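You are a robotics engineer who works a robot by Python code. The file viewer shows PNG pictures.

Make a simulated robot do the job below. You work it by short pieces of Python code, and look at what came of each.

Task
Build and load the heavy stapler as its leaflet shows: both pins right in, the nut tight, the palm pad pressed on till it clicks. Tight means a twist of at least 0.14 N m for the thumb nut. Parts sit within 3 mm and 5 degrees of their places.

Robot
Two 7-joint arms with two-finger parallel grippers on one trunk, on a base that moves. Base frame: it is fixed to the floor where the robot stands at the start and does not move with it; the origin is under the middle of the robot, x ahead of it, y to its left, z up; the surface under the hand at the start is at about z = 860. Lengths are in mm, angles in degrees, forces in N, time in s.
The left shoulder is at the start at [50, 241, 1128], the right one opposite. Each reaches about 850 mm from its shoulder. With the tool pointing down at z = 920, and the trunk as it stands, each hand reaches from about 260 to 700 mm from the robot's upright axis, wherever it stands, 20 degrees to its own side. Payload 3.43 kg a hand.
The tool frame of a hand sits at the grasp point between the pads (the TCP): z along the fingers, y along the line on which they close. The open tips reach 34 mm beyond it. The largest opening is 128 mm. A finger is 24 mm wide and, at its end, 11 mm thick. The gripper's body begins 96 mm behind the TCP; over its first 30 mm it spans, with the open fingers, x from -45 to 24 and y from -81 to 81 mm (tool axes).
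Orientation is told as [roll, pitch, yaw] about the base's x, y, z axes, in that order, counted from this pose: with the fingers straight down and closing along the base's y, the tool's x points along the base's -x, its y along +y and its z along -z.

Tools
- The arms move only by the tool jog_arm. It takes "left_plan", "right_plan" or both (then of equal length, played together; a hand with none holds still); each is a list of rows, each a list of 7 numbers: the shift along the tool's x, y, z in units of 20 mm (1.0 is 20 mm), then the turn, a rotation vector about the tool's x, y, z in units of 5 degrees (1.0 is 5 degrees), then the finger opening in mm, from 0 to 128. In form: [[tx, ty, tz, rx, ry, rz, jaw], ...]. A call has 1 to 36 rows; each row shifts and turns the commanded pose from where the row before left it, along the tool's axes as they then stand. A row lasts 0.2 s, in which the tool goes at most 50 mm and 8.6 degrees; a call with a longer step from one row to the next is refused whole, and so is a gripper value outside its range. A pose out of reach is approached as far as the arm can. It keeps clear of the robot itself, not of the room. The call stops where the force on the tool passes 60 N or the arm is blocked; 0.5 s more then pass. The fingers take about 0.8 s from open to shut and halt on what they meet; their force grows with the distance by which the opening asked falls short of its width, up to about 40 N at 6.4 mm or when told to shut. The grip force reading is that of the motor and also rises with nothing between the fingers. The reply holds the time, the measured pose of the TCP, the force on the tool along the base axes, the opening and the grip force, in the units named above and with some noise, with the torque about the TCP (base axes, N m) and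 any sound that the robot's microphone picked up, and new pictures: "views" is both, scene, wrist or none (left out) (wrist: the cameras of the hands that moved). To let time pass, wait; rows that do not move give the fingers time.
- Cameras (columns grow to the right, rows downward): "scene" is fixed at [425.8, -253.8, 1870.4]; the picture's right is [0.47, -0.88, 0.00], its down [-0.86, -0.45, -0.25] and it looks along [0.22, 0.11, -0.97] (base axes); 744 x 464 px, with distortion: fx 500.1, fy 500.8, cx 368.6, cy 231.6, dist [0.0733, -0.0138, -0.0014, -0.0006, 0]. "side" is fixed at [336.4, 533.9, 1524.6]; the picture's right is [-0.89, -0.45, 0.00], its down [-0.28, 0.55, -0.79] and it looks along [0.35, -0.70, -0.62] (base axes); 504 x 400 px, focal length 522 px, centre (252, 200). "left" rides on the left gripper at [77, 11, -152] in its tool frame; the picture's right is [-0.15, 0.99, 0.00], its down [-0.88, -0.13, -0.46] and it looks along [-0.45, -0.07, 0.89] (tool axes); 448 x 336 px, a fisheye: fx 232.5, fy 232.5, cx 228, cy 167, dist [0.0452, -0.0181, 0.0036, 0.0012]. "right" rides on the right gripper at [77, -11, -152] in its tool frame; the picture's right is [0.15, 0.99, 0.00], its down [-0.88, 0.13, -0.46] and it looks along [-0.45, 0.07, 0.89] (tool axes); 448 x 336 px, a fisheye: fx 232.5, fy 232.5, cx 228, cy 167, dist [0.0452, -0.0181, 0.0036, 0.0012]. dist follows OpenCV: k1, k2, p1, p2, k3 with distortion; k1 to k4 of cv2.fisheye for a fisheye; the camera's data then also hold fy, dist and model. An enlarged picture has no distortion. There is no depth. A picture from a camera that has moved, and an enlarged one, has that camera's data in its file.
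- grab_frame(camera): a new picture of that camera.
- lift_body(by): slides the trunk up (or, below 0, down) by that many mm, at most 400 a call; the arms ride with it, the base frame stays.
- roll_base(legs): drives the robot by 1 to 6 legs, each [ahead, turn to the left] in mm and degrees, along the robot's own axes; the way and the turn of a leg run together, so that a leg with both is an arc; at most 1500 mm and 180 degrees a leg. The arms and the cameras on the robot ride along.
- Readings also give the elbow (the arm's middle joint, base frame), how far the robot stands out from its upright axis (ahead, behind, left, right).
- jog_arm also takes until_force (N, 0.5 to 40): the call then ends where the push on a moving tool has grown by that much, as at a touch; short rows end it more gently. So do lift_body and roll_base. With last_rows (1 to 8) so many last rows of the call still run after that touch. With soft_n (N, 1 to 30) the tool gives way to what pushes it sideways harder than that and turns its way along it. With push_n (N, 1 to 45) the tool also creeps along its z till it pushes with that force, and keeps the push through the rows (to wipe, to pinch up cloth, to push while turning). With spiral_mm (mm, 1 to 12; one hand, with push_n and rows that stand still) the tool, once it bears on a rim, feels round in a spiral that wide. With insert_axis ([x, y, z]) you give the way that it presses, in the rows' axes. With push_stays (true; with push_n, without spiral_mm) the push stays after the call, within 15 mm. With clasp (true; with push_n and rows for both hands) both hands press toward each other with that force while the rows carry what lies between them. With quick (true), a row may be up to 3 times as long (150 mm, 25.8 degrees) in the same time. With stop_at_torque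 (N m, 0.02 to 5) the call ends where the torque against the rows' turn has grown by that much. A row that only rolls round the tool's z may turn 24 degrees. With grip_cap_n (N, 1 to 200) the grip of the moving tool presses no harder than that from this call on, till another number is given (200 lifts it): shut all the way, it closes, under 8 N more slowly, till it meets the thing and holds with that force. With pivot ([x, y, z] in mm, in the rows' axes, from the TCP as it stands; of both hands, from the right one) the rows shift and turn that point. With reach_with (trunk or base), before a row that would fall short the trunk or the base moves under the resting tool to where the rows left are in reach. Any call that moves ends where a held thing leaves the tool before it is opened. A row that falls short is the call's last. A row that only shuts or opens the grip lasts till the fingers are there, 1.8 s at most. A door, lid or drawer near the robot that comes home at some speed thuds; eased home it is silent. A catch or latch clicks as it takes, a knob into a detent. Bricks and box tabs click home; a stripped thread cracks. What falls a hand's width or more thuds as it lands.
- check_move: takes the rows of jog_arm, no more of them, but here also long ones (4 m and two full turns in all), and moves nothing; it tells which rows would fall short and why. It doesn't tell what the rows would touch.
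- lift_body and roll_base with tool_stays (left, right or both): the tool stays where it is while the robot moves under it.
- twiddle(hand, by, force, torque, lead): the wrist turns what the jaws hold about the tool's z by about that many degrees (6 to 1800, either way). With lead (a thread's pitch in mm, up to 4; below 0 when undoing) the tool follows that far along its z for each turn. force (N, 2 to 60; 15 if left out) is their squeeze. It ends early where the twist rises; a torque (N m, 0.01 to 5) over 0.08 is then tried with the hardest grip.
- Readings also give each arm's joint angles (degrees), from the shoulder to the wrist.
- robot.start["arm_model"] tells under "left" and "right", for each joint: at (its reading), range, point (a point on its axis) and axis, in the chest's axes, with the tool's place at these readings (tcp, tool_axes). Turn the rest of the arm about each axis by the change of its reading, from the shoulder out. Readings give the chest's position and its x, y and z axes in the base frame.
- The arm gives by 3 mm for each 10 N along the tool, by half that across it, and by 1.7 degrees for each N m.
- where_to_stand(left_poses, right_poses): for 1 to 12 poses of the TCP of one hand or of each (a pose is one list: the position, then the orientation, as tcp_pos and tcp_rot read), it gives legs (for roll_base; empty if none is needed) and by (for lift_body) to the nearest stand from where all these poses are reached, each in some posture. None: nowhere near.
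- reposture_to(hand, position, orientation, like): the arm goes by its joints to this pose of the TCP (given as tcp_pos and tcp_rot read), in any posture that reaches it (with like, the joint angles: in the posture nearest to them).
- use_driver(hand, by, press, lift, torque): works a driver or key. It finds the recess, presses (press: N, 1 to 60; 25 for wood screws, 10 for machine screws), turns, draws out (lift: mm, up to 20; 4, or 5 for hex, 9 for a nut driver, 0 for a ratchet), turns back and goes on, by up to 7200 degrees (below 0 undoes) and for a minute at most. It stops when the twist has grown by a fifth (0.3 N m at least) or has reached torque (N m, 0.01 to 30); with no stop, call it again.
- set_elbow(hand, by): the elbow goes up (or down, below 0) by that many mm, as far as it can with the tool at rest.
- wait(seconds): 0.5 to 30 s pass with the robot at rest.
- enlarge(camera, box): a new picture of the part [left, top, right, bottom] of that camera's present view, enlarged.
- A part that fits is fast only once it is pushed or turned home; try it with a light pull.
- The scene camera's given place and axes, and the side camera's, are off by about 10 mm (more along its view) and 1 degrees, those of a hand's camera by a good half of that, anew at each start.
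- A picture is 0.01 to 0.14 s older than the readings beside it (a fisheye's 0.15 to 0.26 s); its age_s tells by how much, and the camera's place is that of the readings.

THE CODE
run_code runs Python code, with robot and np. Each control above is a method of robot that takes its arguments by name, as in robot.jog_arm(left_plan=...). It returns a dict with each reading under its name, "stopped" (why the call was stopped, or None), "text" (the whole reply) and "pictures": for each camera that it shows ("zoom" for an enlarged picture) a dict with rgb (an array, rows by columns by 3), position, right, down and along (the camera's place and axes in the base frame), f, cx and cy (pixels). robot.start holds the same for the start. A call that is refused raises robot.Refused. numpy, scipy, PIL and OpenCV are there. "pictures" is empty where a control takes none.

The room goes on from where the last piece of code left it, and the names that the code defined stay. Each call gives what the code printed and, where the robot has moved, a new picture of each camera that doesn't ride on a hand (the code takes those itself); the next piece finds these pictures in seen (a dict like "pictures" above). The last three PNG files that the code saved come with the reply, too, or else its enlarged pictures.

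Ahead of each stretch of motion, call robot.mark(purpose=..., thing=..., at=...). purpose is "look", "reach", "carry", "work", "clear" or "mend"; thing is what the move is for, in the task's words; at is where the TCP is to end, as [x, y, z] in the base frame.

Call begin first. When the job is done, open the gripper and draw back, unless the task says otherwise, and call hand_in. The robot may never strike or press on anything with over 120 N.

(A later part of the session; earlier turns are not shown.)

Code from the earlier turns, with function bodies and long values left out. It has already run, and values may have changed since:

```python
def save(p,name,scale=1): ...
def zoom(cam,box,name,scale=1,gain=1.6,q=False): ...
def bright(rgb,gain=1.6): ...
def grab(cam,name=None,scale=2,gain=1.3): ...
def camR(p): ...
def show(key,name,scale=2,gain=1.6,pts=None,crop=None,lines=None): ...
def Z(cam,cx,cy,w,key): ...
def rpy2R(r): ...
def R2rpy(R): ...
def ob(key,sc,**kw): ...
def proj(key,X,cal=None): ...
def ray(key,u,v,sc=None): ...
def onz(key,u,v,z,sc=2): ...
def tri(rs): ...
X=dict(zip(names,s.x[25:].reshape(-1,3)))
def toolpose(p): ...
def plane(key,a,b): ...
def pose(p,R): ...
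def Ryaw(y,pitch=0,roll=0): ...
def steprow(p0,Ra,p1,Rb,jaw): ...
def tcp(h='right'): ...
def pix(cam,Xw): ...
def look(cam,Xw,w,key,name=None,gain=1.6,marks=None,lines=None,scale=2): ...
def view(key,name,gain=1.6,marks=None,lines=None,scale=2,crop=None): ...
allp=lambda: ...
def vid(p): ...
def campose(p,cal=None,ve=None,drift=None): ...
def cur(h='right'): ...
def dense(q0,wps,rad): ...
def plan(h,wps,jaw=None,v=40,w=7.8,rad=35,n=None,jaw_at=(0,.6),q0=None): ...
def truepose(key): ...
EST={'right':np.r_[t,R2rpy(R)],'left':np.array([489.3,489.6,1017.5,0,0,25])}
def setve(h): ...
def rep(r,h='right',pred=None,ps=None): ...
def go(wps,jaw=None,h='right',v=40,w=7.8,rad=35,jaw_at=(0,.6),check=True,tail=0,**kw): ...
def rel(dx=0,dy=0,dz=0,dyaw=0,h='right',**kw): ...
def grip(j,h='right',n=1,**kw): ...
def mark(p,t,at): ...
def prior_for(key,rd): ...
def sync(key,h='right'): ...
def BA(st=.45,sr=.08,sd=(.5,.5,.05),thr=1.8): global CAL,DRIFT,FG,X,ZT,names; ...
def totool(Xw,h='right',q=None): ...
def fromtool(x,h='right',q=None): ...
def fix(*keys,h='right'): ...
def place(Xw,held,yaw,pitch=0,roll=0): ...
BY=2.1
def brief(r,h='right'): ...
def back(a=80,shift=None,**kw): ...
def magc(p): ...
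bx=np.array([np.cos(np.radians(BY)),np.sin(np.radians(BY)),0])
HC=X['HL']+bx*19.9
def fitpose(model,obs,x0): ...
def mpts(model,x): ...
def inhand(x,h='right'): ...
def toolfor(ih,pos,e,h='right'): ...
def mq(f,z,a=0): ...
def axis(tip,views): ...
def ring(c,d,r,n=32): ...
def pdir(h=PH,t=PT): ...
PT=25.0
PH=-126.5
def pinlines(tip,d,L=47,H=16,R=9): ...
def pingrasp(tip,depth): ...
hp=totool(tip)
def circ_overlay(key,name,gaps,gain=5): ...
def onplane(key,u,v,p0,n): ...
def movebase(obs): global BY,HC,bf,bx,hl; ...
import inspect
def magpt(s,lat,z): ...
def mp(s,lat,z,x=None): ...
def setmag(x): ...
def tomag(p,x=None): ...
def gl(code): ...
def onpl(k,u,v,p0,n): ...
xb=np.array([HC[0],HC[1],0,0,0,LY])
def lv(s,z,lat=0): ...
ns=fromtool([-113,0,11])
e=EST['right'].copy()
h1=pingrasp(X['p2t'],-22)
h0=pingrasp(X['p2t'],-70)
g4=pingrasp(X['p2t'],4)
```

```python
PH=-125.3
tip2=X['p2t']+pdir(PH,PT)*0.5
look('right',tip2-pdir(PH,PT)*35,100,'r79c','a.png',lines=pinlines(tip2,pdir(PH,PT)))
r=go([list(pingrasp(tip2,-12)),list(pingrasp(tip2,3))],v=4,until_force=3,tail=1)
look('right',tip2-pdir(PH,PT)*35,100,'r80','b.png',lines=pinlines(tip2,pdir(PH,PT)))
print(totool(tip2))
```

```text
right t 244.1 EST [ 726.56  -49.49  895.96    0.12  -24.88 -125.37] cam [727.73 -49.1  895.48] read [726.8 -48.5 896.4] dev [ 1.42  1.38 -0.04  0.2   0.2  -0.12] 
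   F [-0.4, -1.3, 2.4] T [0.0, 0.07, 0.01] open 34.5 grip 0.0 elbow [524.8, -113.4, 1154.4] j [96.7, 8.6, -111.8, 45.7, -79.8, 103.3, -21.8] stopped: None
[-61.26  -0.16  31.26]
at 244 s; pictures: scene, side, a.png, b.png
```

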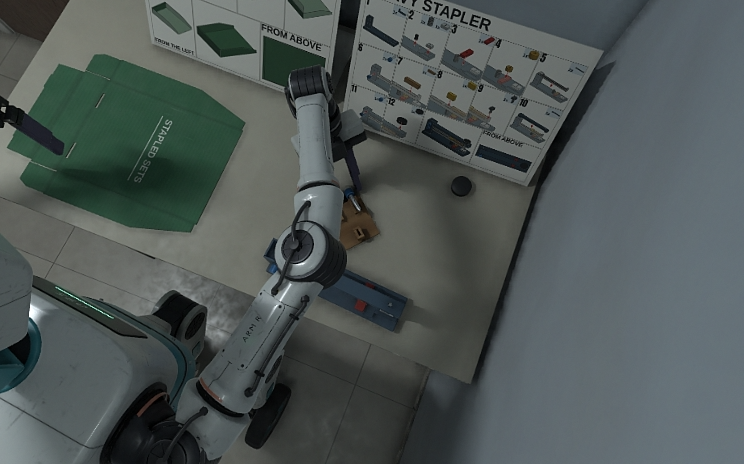

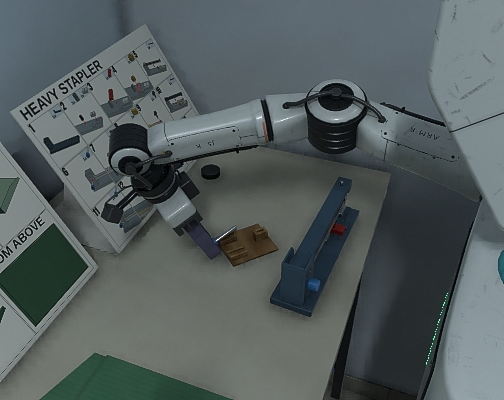

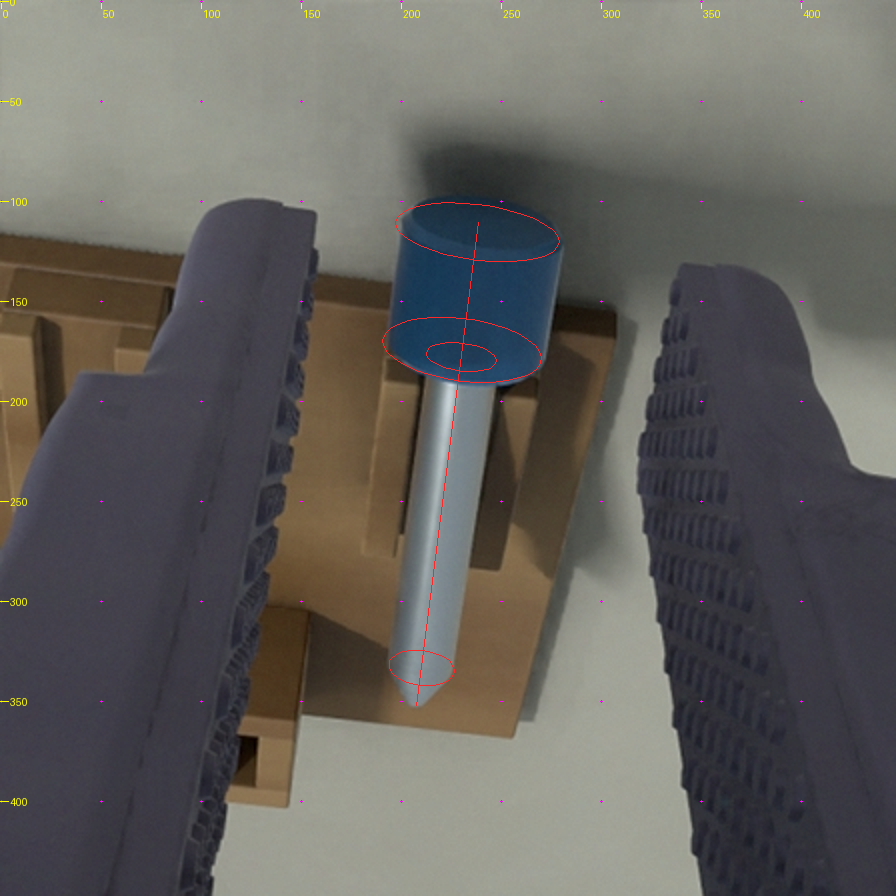

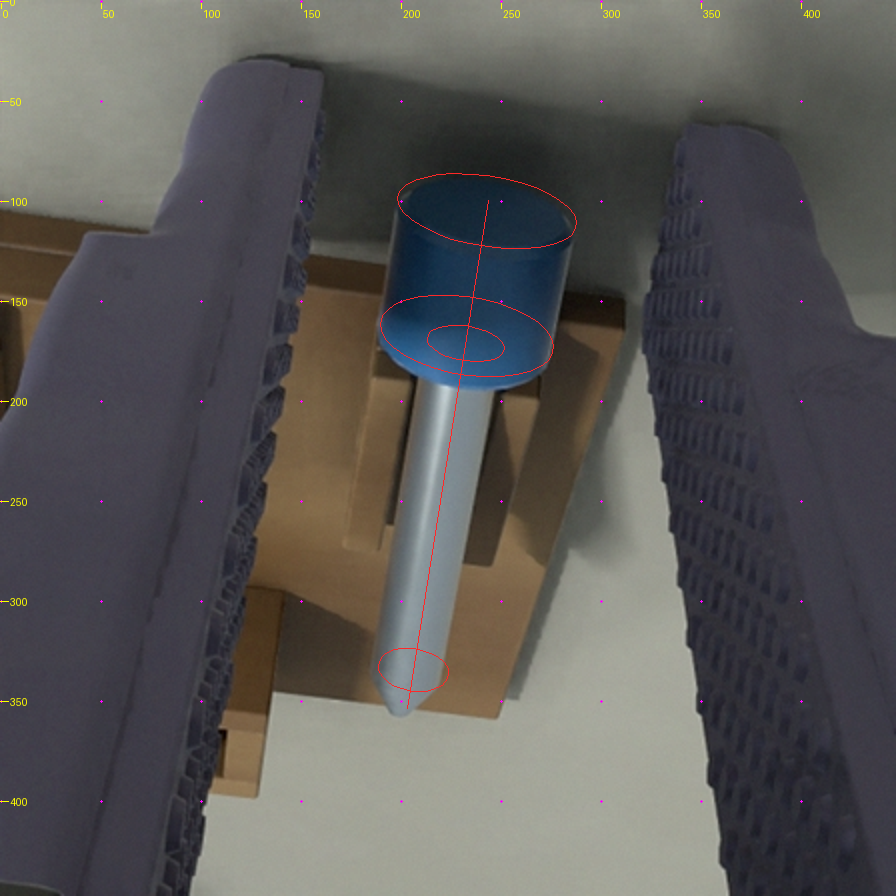

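```python
grip(0,n=2,grip_cap_n=30)
look('right',tip2-pdir(PH,PT)*35,100,'r81','a.png')
look('side',tip2-pdir(PH,PT)*30,84,'sd81','b.png',marks=[tip2])
```

```text
right t 245.5 EST [ 726.94  -48.95  895.94    0.02  -24.82 -125.27] cam [727.82 -48.74 895.46] read [726.8 -48.1 896.4] dev [ 0.75  1.07 -0.03 -0.17  0.1   0.17] 
   F [0.1, 0.2, 2.8] T [0.0, -0.04, -0.01] open 16.5 grip 29.2 elbow [524.9, -112.9, 1154.9] j [96.7, 8.5, -111.7, 45.5, -79.8, 103.3, -22.1] stopped: None
at 246 s; pictures: scene, side, a.png, b.png
```

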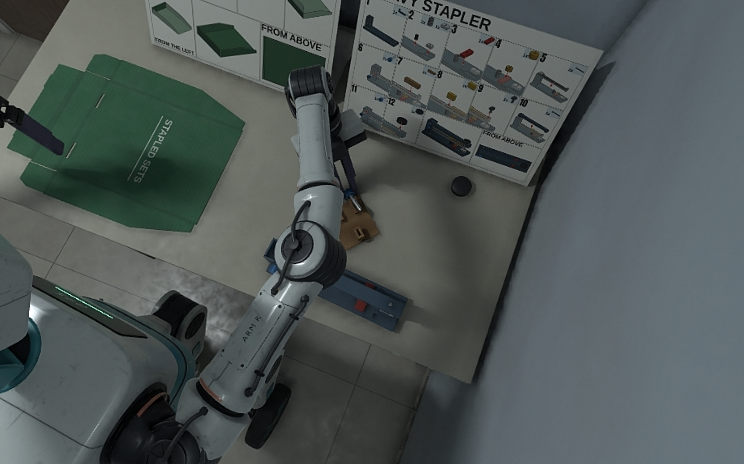

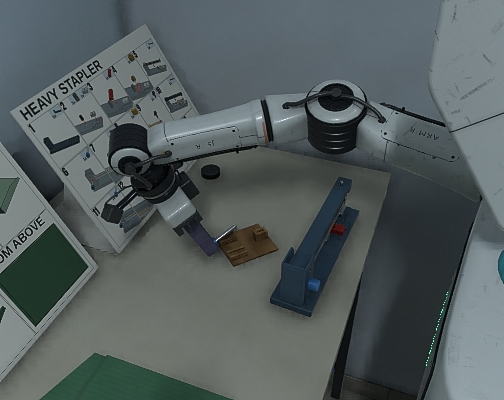

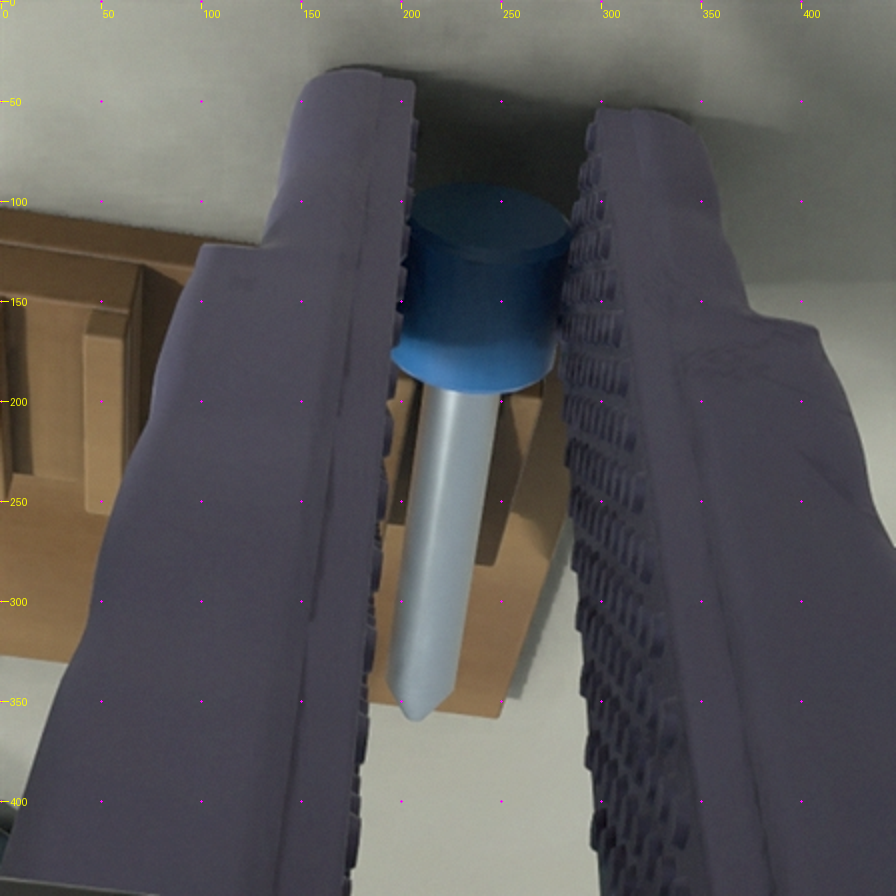

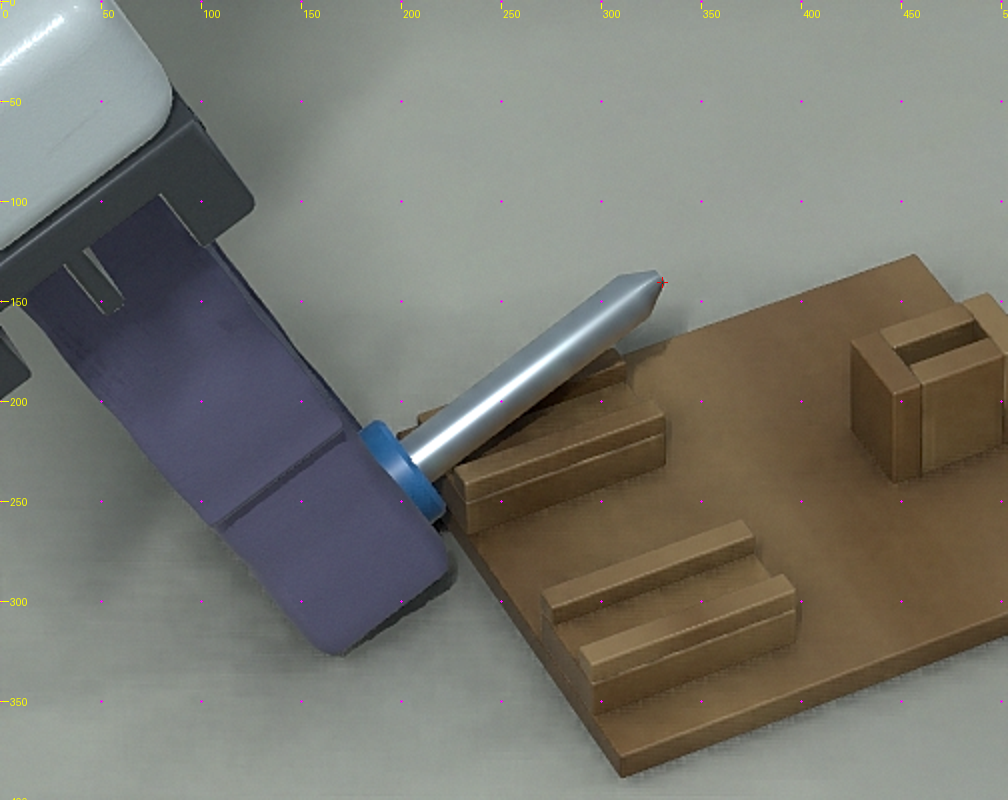

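```python
tp=tri([ray('sd81',659,276,2),ray('r81',415,717,2)]); print(totool(tp))
hp=np.array([-61.8,-0.1,31.0])
HU=np.array([X['HU'][0],X['HU'][1]+0.15,937.7])
tgt=place(HU-bx*7,hp,BY); print(tgt)
mark('carry','upper pin',tgt[:3])
e=EST['right'].copy()
r=go([[e[0],e[1],965,0,-20,e[5]+3],[600,-30,1020,0,0,-65],[tgt[0]-5,tgt[1],1018,0,0,BY],list(tgt)],rad=22,tail=3)
look('right',HU-bx*15,110,'r82','a.png')
look('side',HU-bx*20,84,'sd82','b.png')
look('scene',HU,124,'sc82','c.png')
```

```text
[-62.18   0.71  30.72]
[442.36 -17.56 968.7    0.     0.     1.61]
right t 250.4 EST [441.55 -17.31 968.75   0.02   0.07   2.  ] cam [441.51 -17.07 969.01] read [441.4 -17.5 968.5] dev [-0.91  0.28  0.06  0.03  0.08  0.43] 
   F [0.1, 0.3, -0.5] T [-0.02, -0.02, -0.01] open 16.5 grip 28.7 elbow [414.2, -314.4, 1187.6] j [107.2, 51.8, -87.4, 140.0, -70.7, 92.2, -94.1] stopped: None
at 250 s; pictures: scene, side, a.png, b.png, c.png
```

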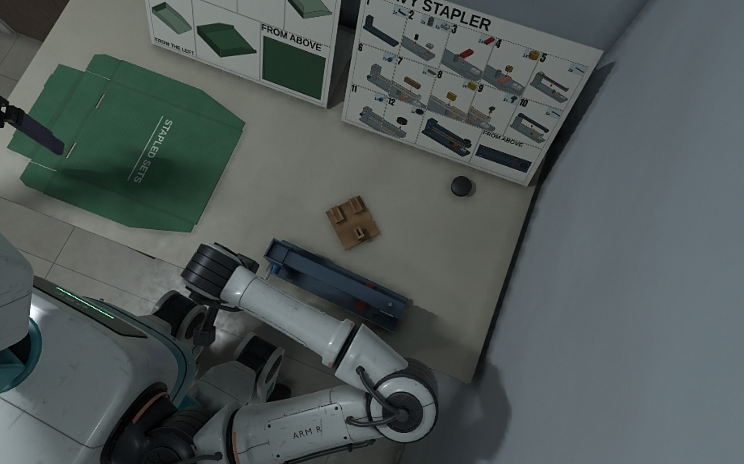

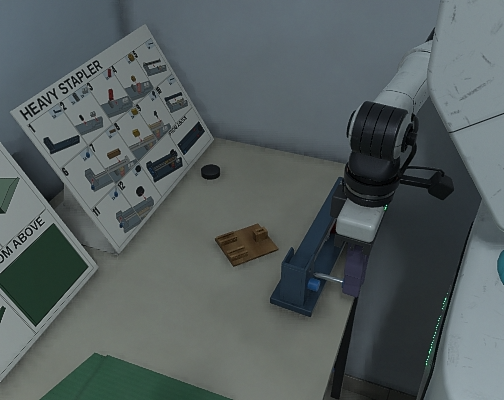

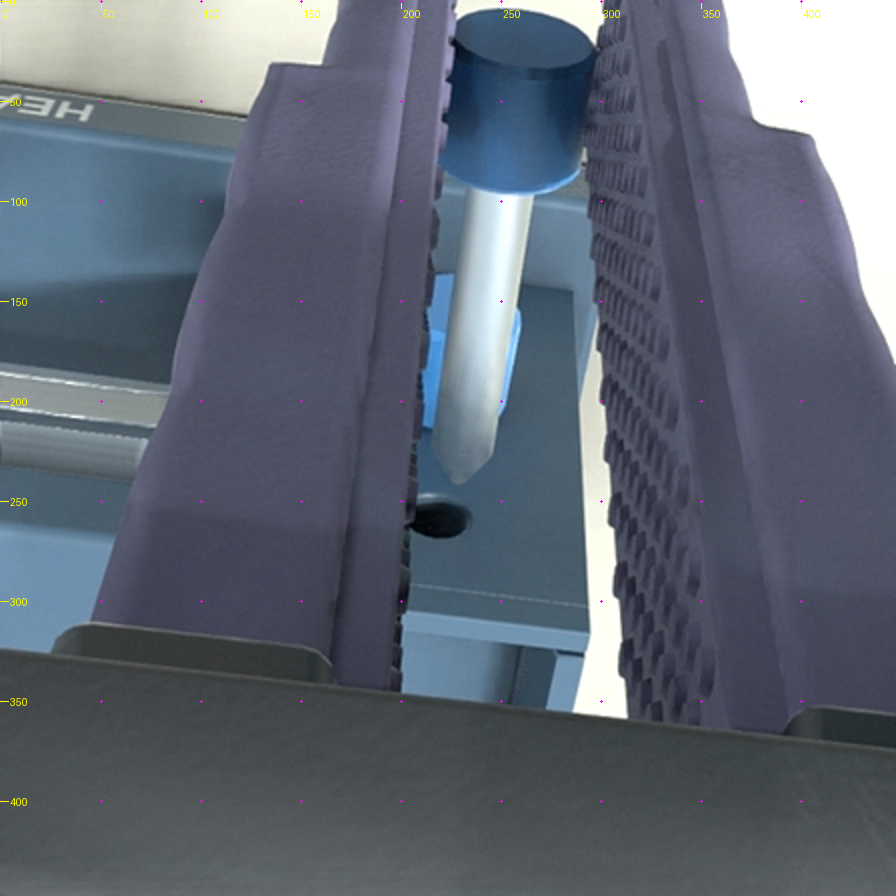

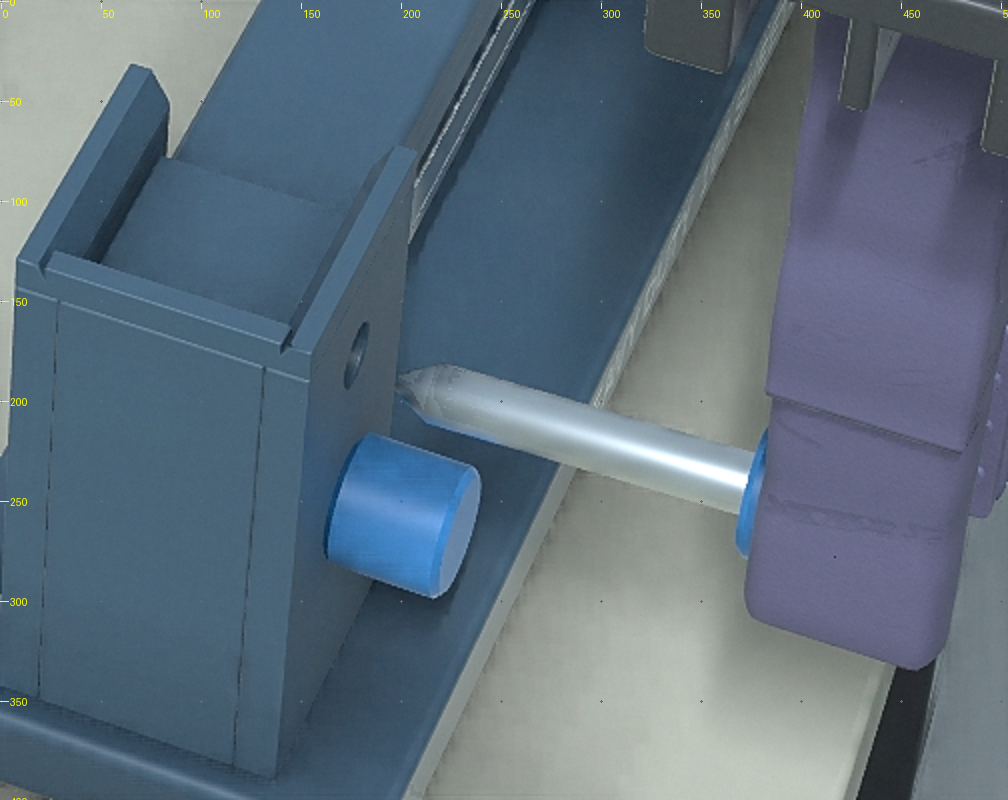

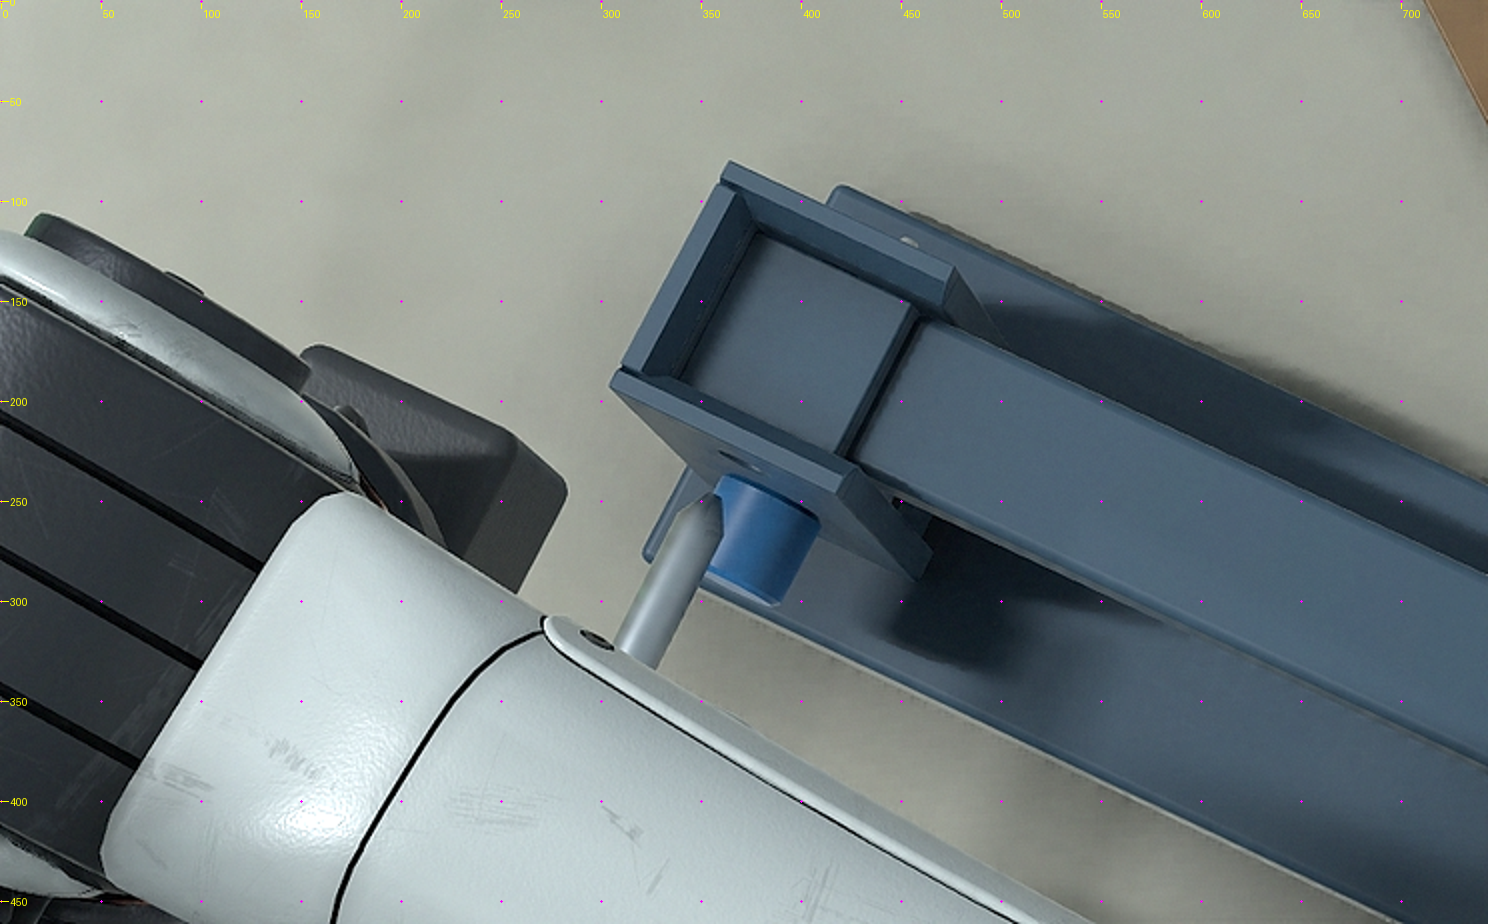

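```python
tp=tri([ray('sd82',398,384,2),ray('sc82',713,495,2)]); ho=tri([ray('sd82',356,355,2),ray('sc82',741,463,2)])
tp2=tri([ray('sd82',398,384,2),ray('r82',458,481,2)]); ho2=tri([ray('sd82',356,355,2),ray('r82',440,516,2)])
print(tomag(tp,xb),tomag(ho,xb),tomag(tp2,xb),tomag(ho2,xb))
def pl_(k,a,b): return np.cross(ray(k,*a,2)[1],ray(k,*b,2)[1])
n1=pl_('sd82',(445,397),(745,483)); n2=pl_('sc82',(700,524),(637,658)); n3=pl_('r82',(465,440),(499,195))
for a,b in [(n1,n2),(n1,n3)]:
    d_=np.cross(a,b); d_/=np.linalg.norm(d_)*np.sign(d_[0]); print(np.degrees(np.arctan2(d_[1],d_[0])),np.degrees(np.arcsin(d_[2])))
print(totool(tp),totool(tp2))
print('V3',tomag(tri([ray('sd82',164,157,2),ray('sc82',910,301,2)]),xb))
```

```text
[ -1.84 -26.28 936.54] [ -0.03 -19.91 937.39] [ -1.89 -26.18 936.66] [ -0.16 -20.07 937.17]
4.16817192339851 0.2070487340589652
3.2476298671868804 -0.7665678171091668
[-63.32   0.87  32.14] [-63.41   0.92  32.01]
V3 [ 14.41  12.95 946.91]
at 250 s; pictures: none, as the robot has not moved
```

```python
hp=totool((tp+tp2)/2); HU=(ho+ho2)/2+[0,0,0.1]
PY=EST['right'][5]-1.5
def pin(d): return list(place(HU+bx*d,hp,PY))
mark('work','upper pin',pin(47)[:3])
r=go([pin(-2),pin(8),pin(43)],v=3,rad=1,until_force=4.5,tail=2)
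print(tomag(fromtool(hp),xb),np.dot(fromtool(hp)-HU,bx))
look('right',HU-bx*5,110,'r83','a.png')
look('side',HU+bx*10,84,'sd83','b.png')
look('scene',HU,124,'sc83','c.png')
```

```text
right t 254.8 EST [491.08 -16.78 968.81  -0.05   0.09   0.45] cam [490.85 -17.57 968.01] read [491.6 -16.6 969.1] dev [ 0.5  -1.06 -0.9  -0.06  0.12 -0.07] 
   F [0.1, 0.8, -0.8] T [0.0, 0.0, -0.01] open 16.5 grip 29.1 elbow [421.2, -310.7, 1184.2] j [106.3, 49.7, -89.8, 130.4, -73.7, 92.8, -100.2] stopped: None
[  0.76  23.3  936.64] 43.28689602343698
at 255 s; pictures: scene, side, a.png, b.png, c.png
```

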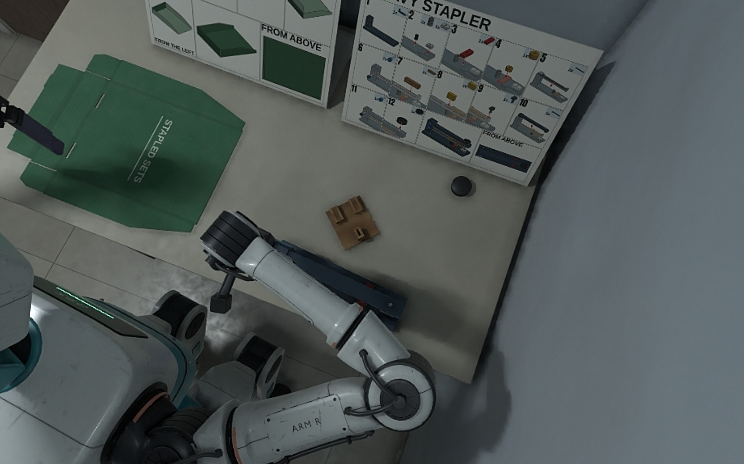

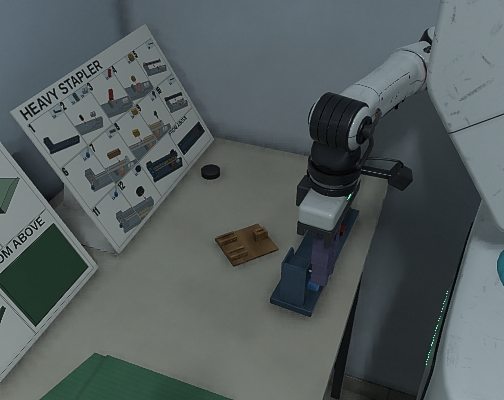

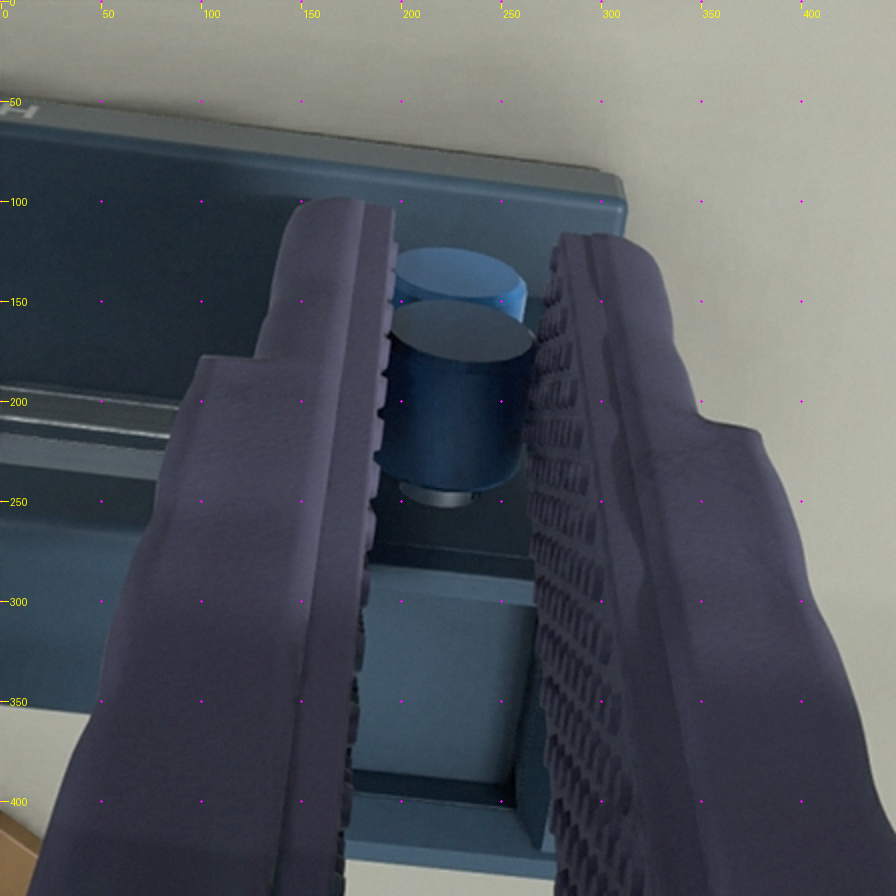

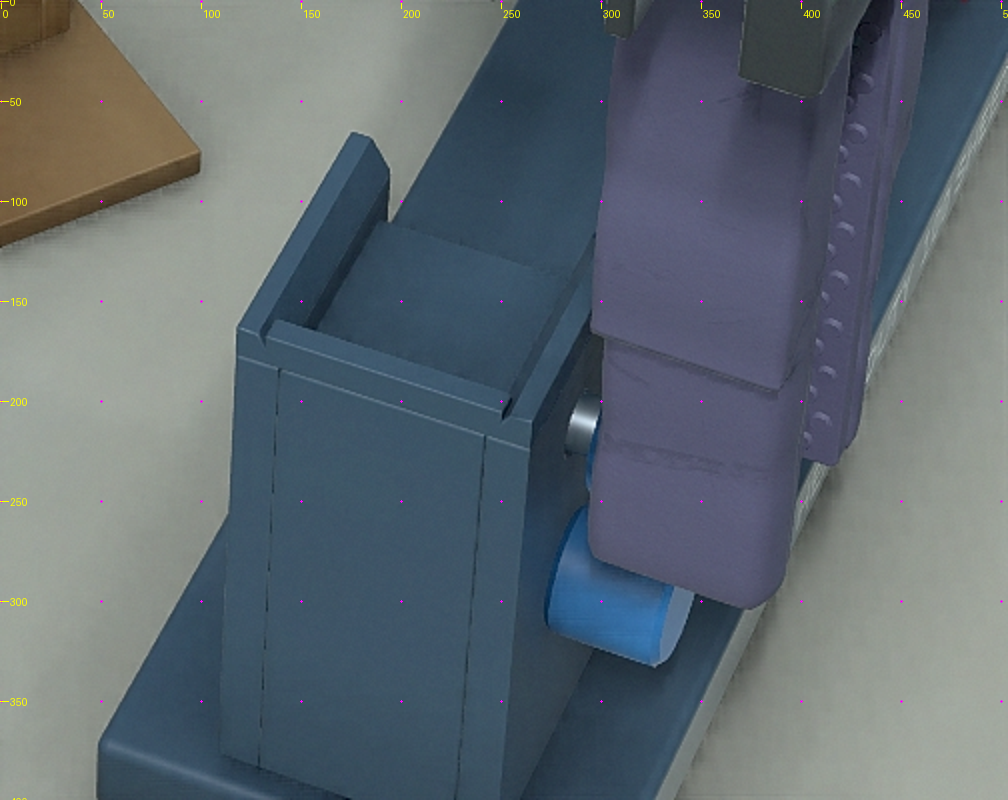

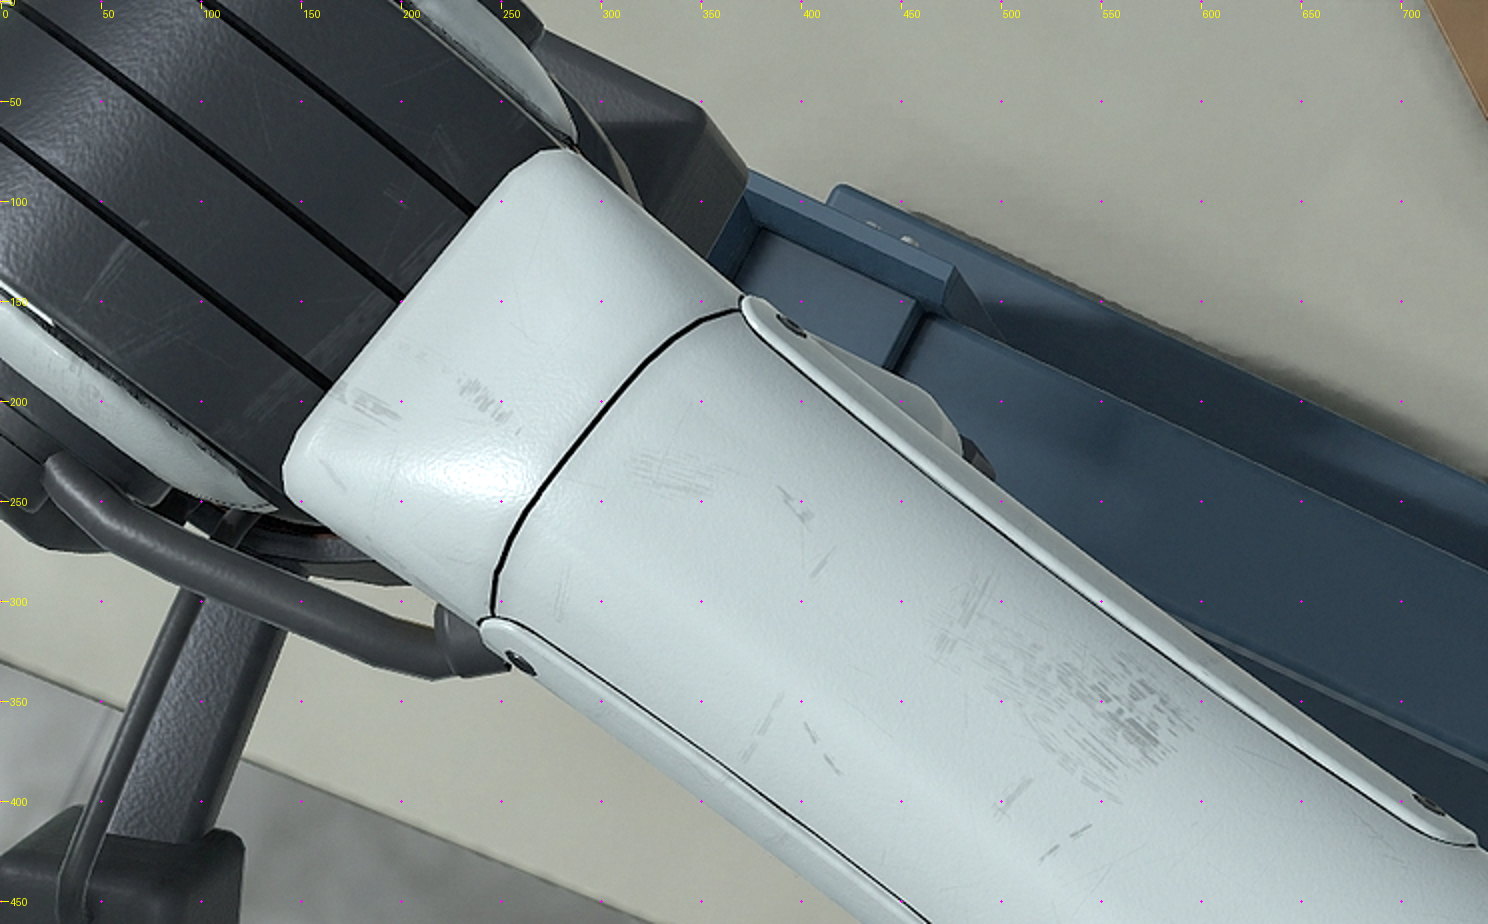

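```python
d1=bx*7
r=rel(d1[0],d1[1],0,v=0.9,until_force=4,tail=2)
print(np.dot(fromtool(hp)-HU,bx))
look('right',HU-bx*5,110,'r84','a.png')
look('side',HU+bx*10,84,'sd84','b.png')
look('scene',HU,124,'sc84','c.png')
```

```text
right t 257.1 EST [494.96 -15.84 968.94  -0.05   0.05   0.4 ] cam [494.32 -15.48 969.29] read [495.6 -16.2 968.6] dev None 
   F [0.0, 1.0, -0.6] T [0.03, 0.05, 0.03] open 16.5 grip 29.0 elbow [420.7, -308.3, 1182.0] j [106.0, 49.5, -89.8, 129.6, -74.0, 92.9, -100.9] stopped: stopped in row 9 (right hand): the force on the tool changed by as much as was asked; the commanded pose now lies on the row's line, as far along as the tool got
   > stopped in row 9 (right hand): the force on the tool changed by as much as was asked; the commanded pose now lies on the row's line, as far along as the tool got
47.20885743381829
at 257 s; pictures: scene, side, a.png, b.png, c.png
```

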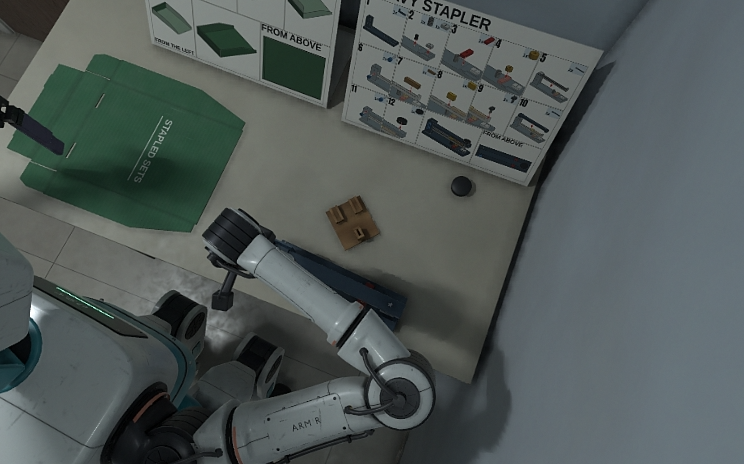

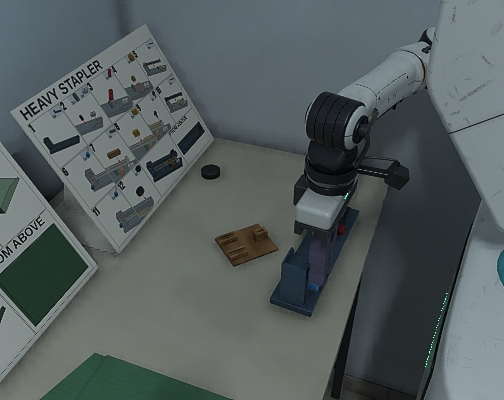

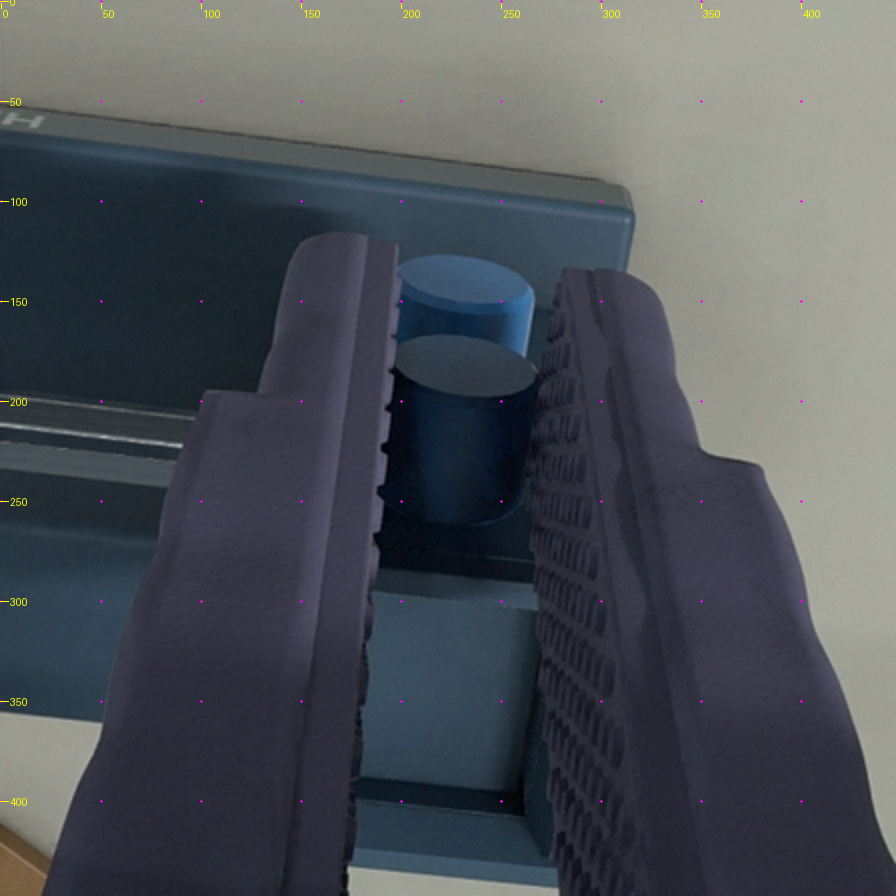

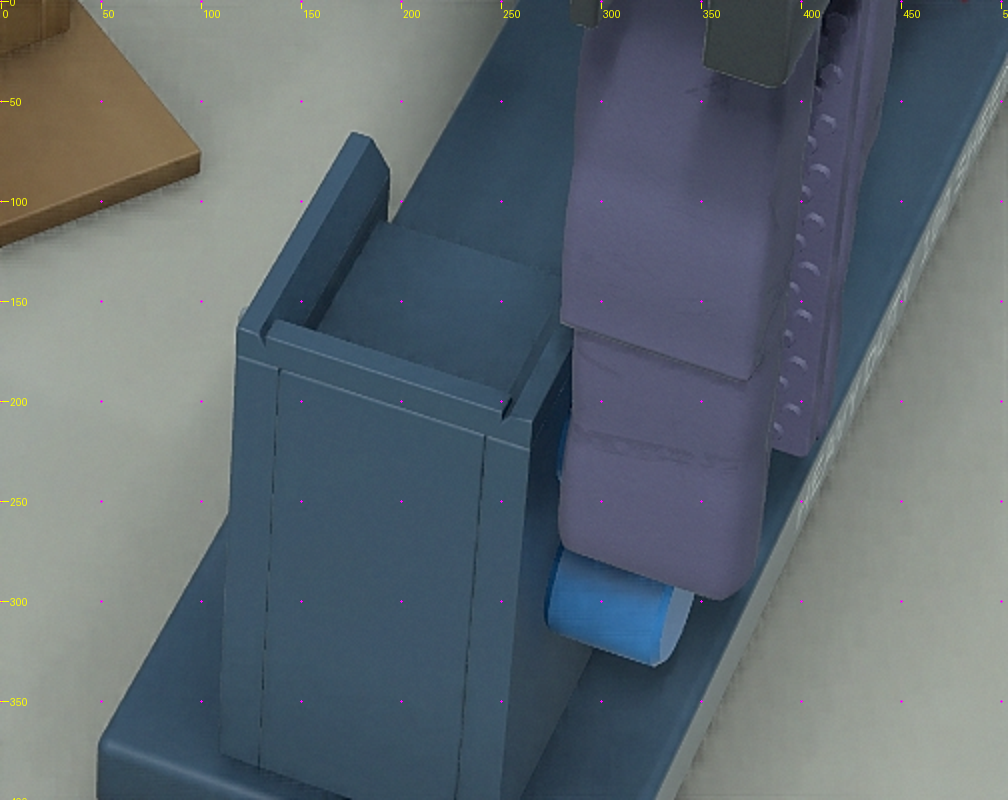

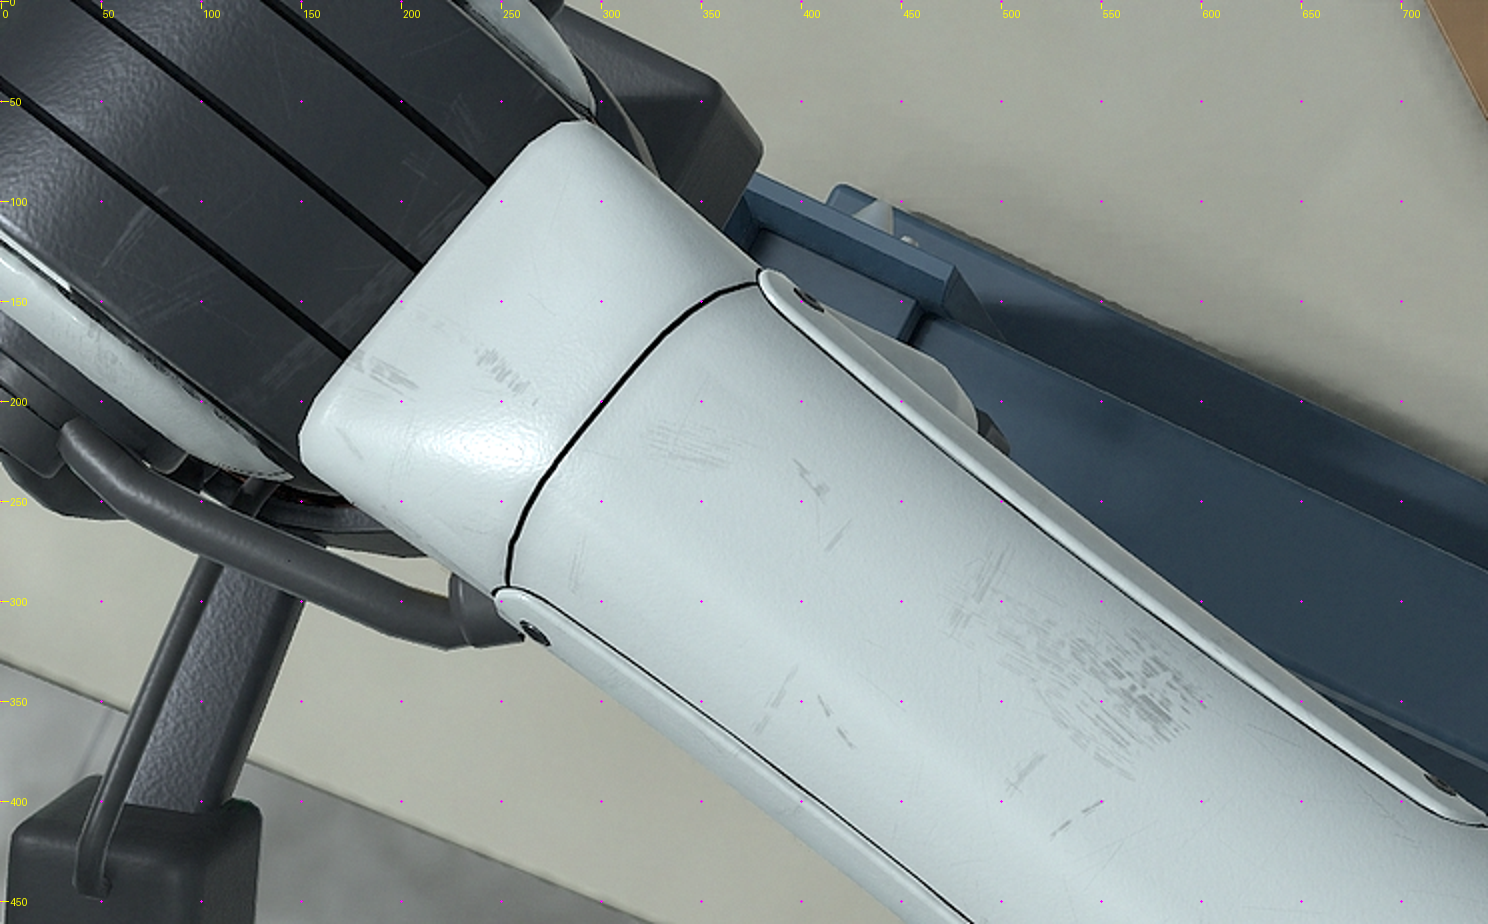

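```python
print(tomag(onz('sc84',884,199,937.3),xb),tomag(onz('sc84',910,237,911.4),xb))
pad=np.array([836,-267,871.5])
look('scene',pad,124,'sc84p','a.png',gain=2.0)
look('side',pad,84,'sd84p','b.png',gain=2.0)
for yw in (-60,-90,-120,-150,-180):
    w=robot.where_to_stand(right_poses=[[836,-267,896,0,0,yw],[836,-267,950,0,0,yw],[537.5,-244,975,0,0,yw],[537.5,-244,1020,0,0,yw]])
    print(yw,w['text'][:300])
r=robot.grab_frame(camera='scene'); print(r['text'])
```

```text
[  0.61  27.28 937.3 ] [  0.72  27.22 911.4 ]
-60 legs: [[0.0, -45.0], [106.1, 0.0], [0.0, 60.0]]
by: 0.0
-90 legs: [[0.0, -45.0], [106.1, 0.0], [0.0, 60.0]]
by: 0.0
-120 legs: [[0.0, -45.0], [106.1, 0.0], [0.0, 60.0]]
by: 0.0
-150 legs: [[0.0, -45.0], [106.1, 0.0], [0.0, 60.0]]
by: 0.0
-180 legs: [[0.0, -45.0], [106.1, 0.0], [0.0, 60.0]]
by: 0.0
taken
at 257 s; pictures: scene, side, a.png, b.png
```

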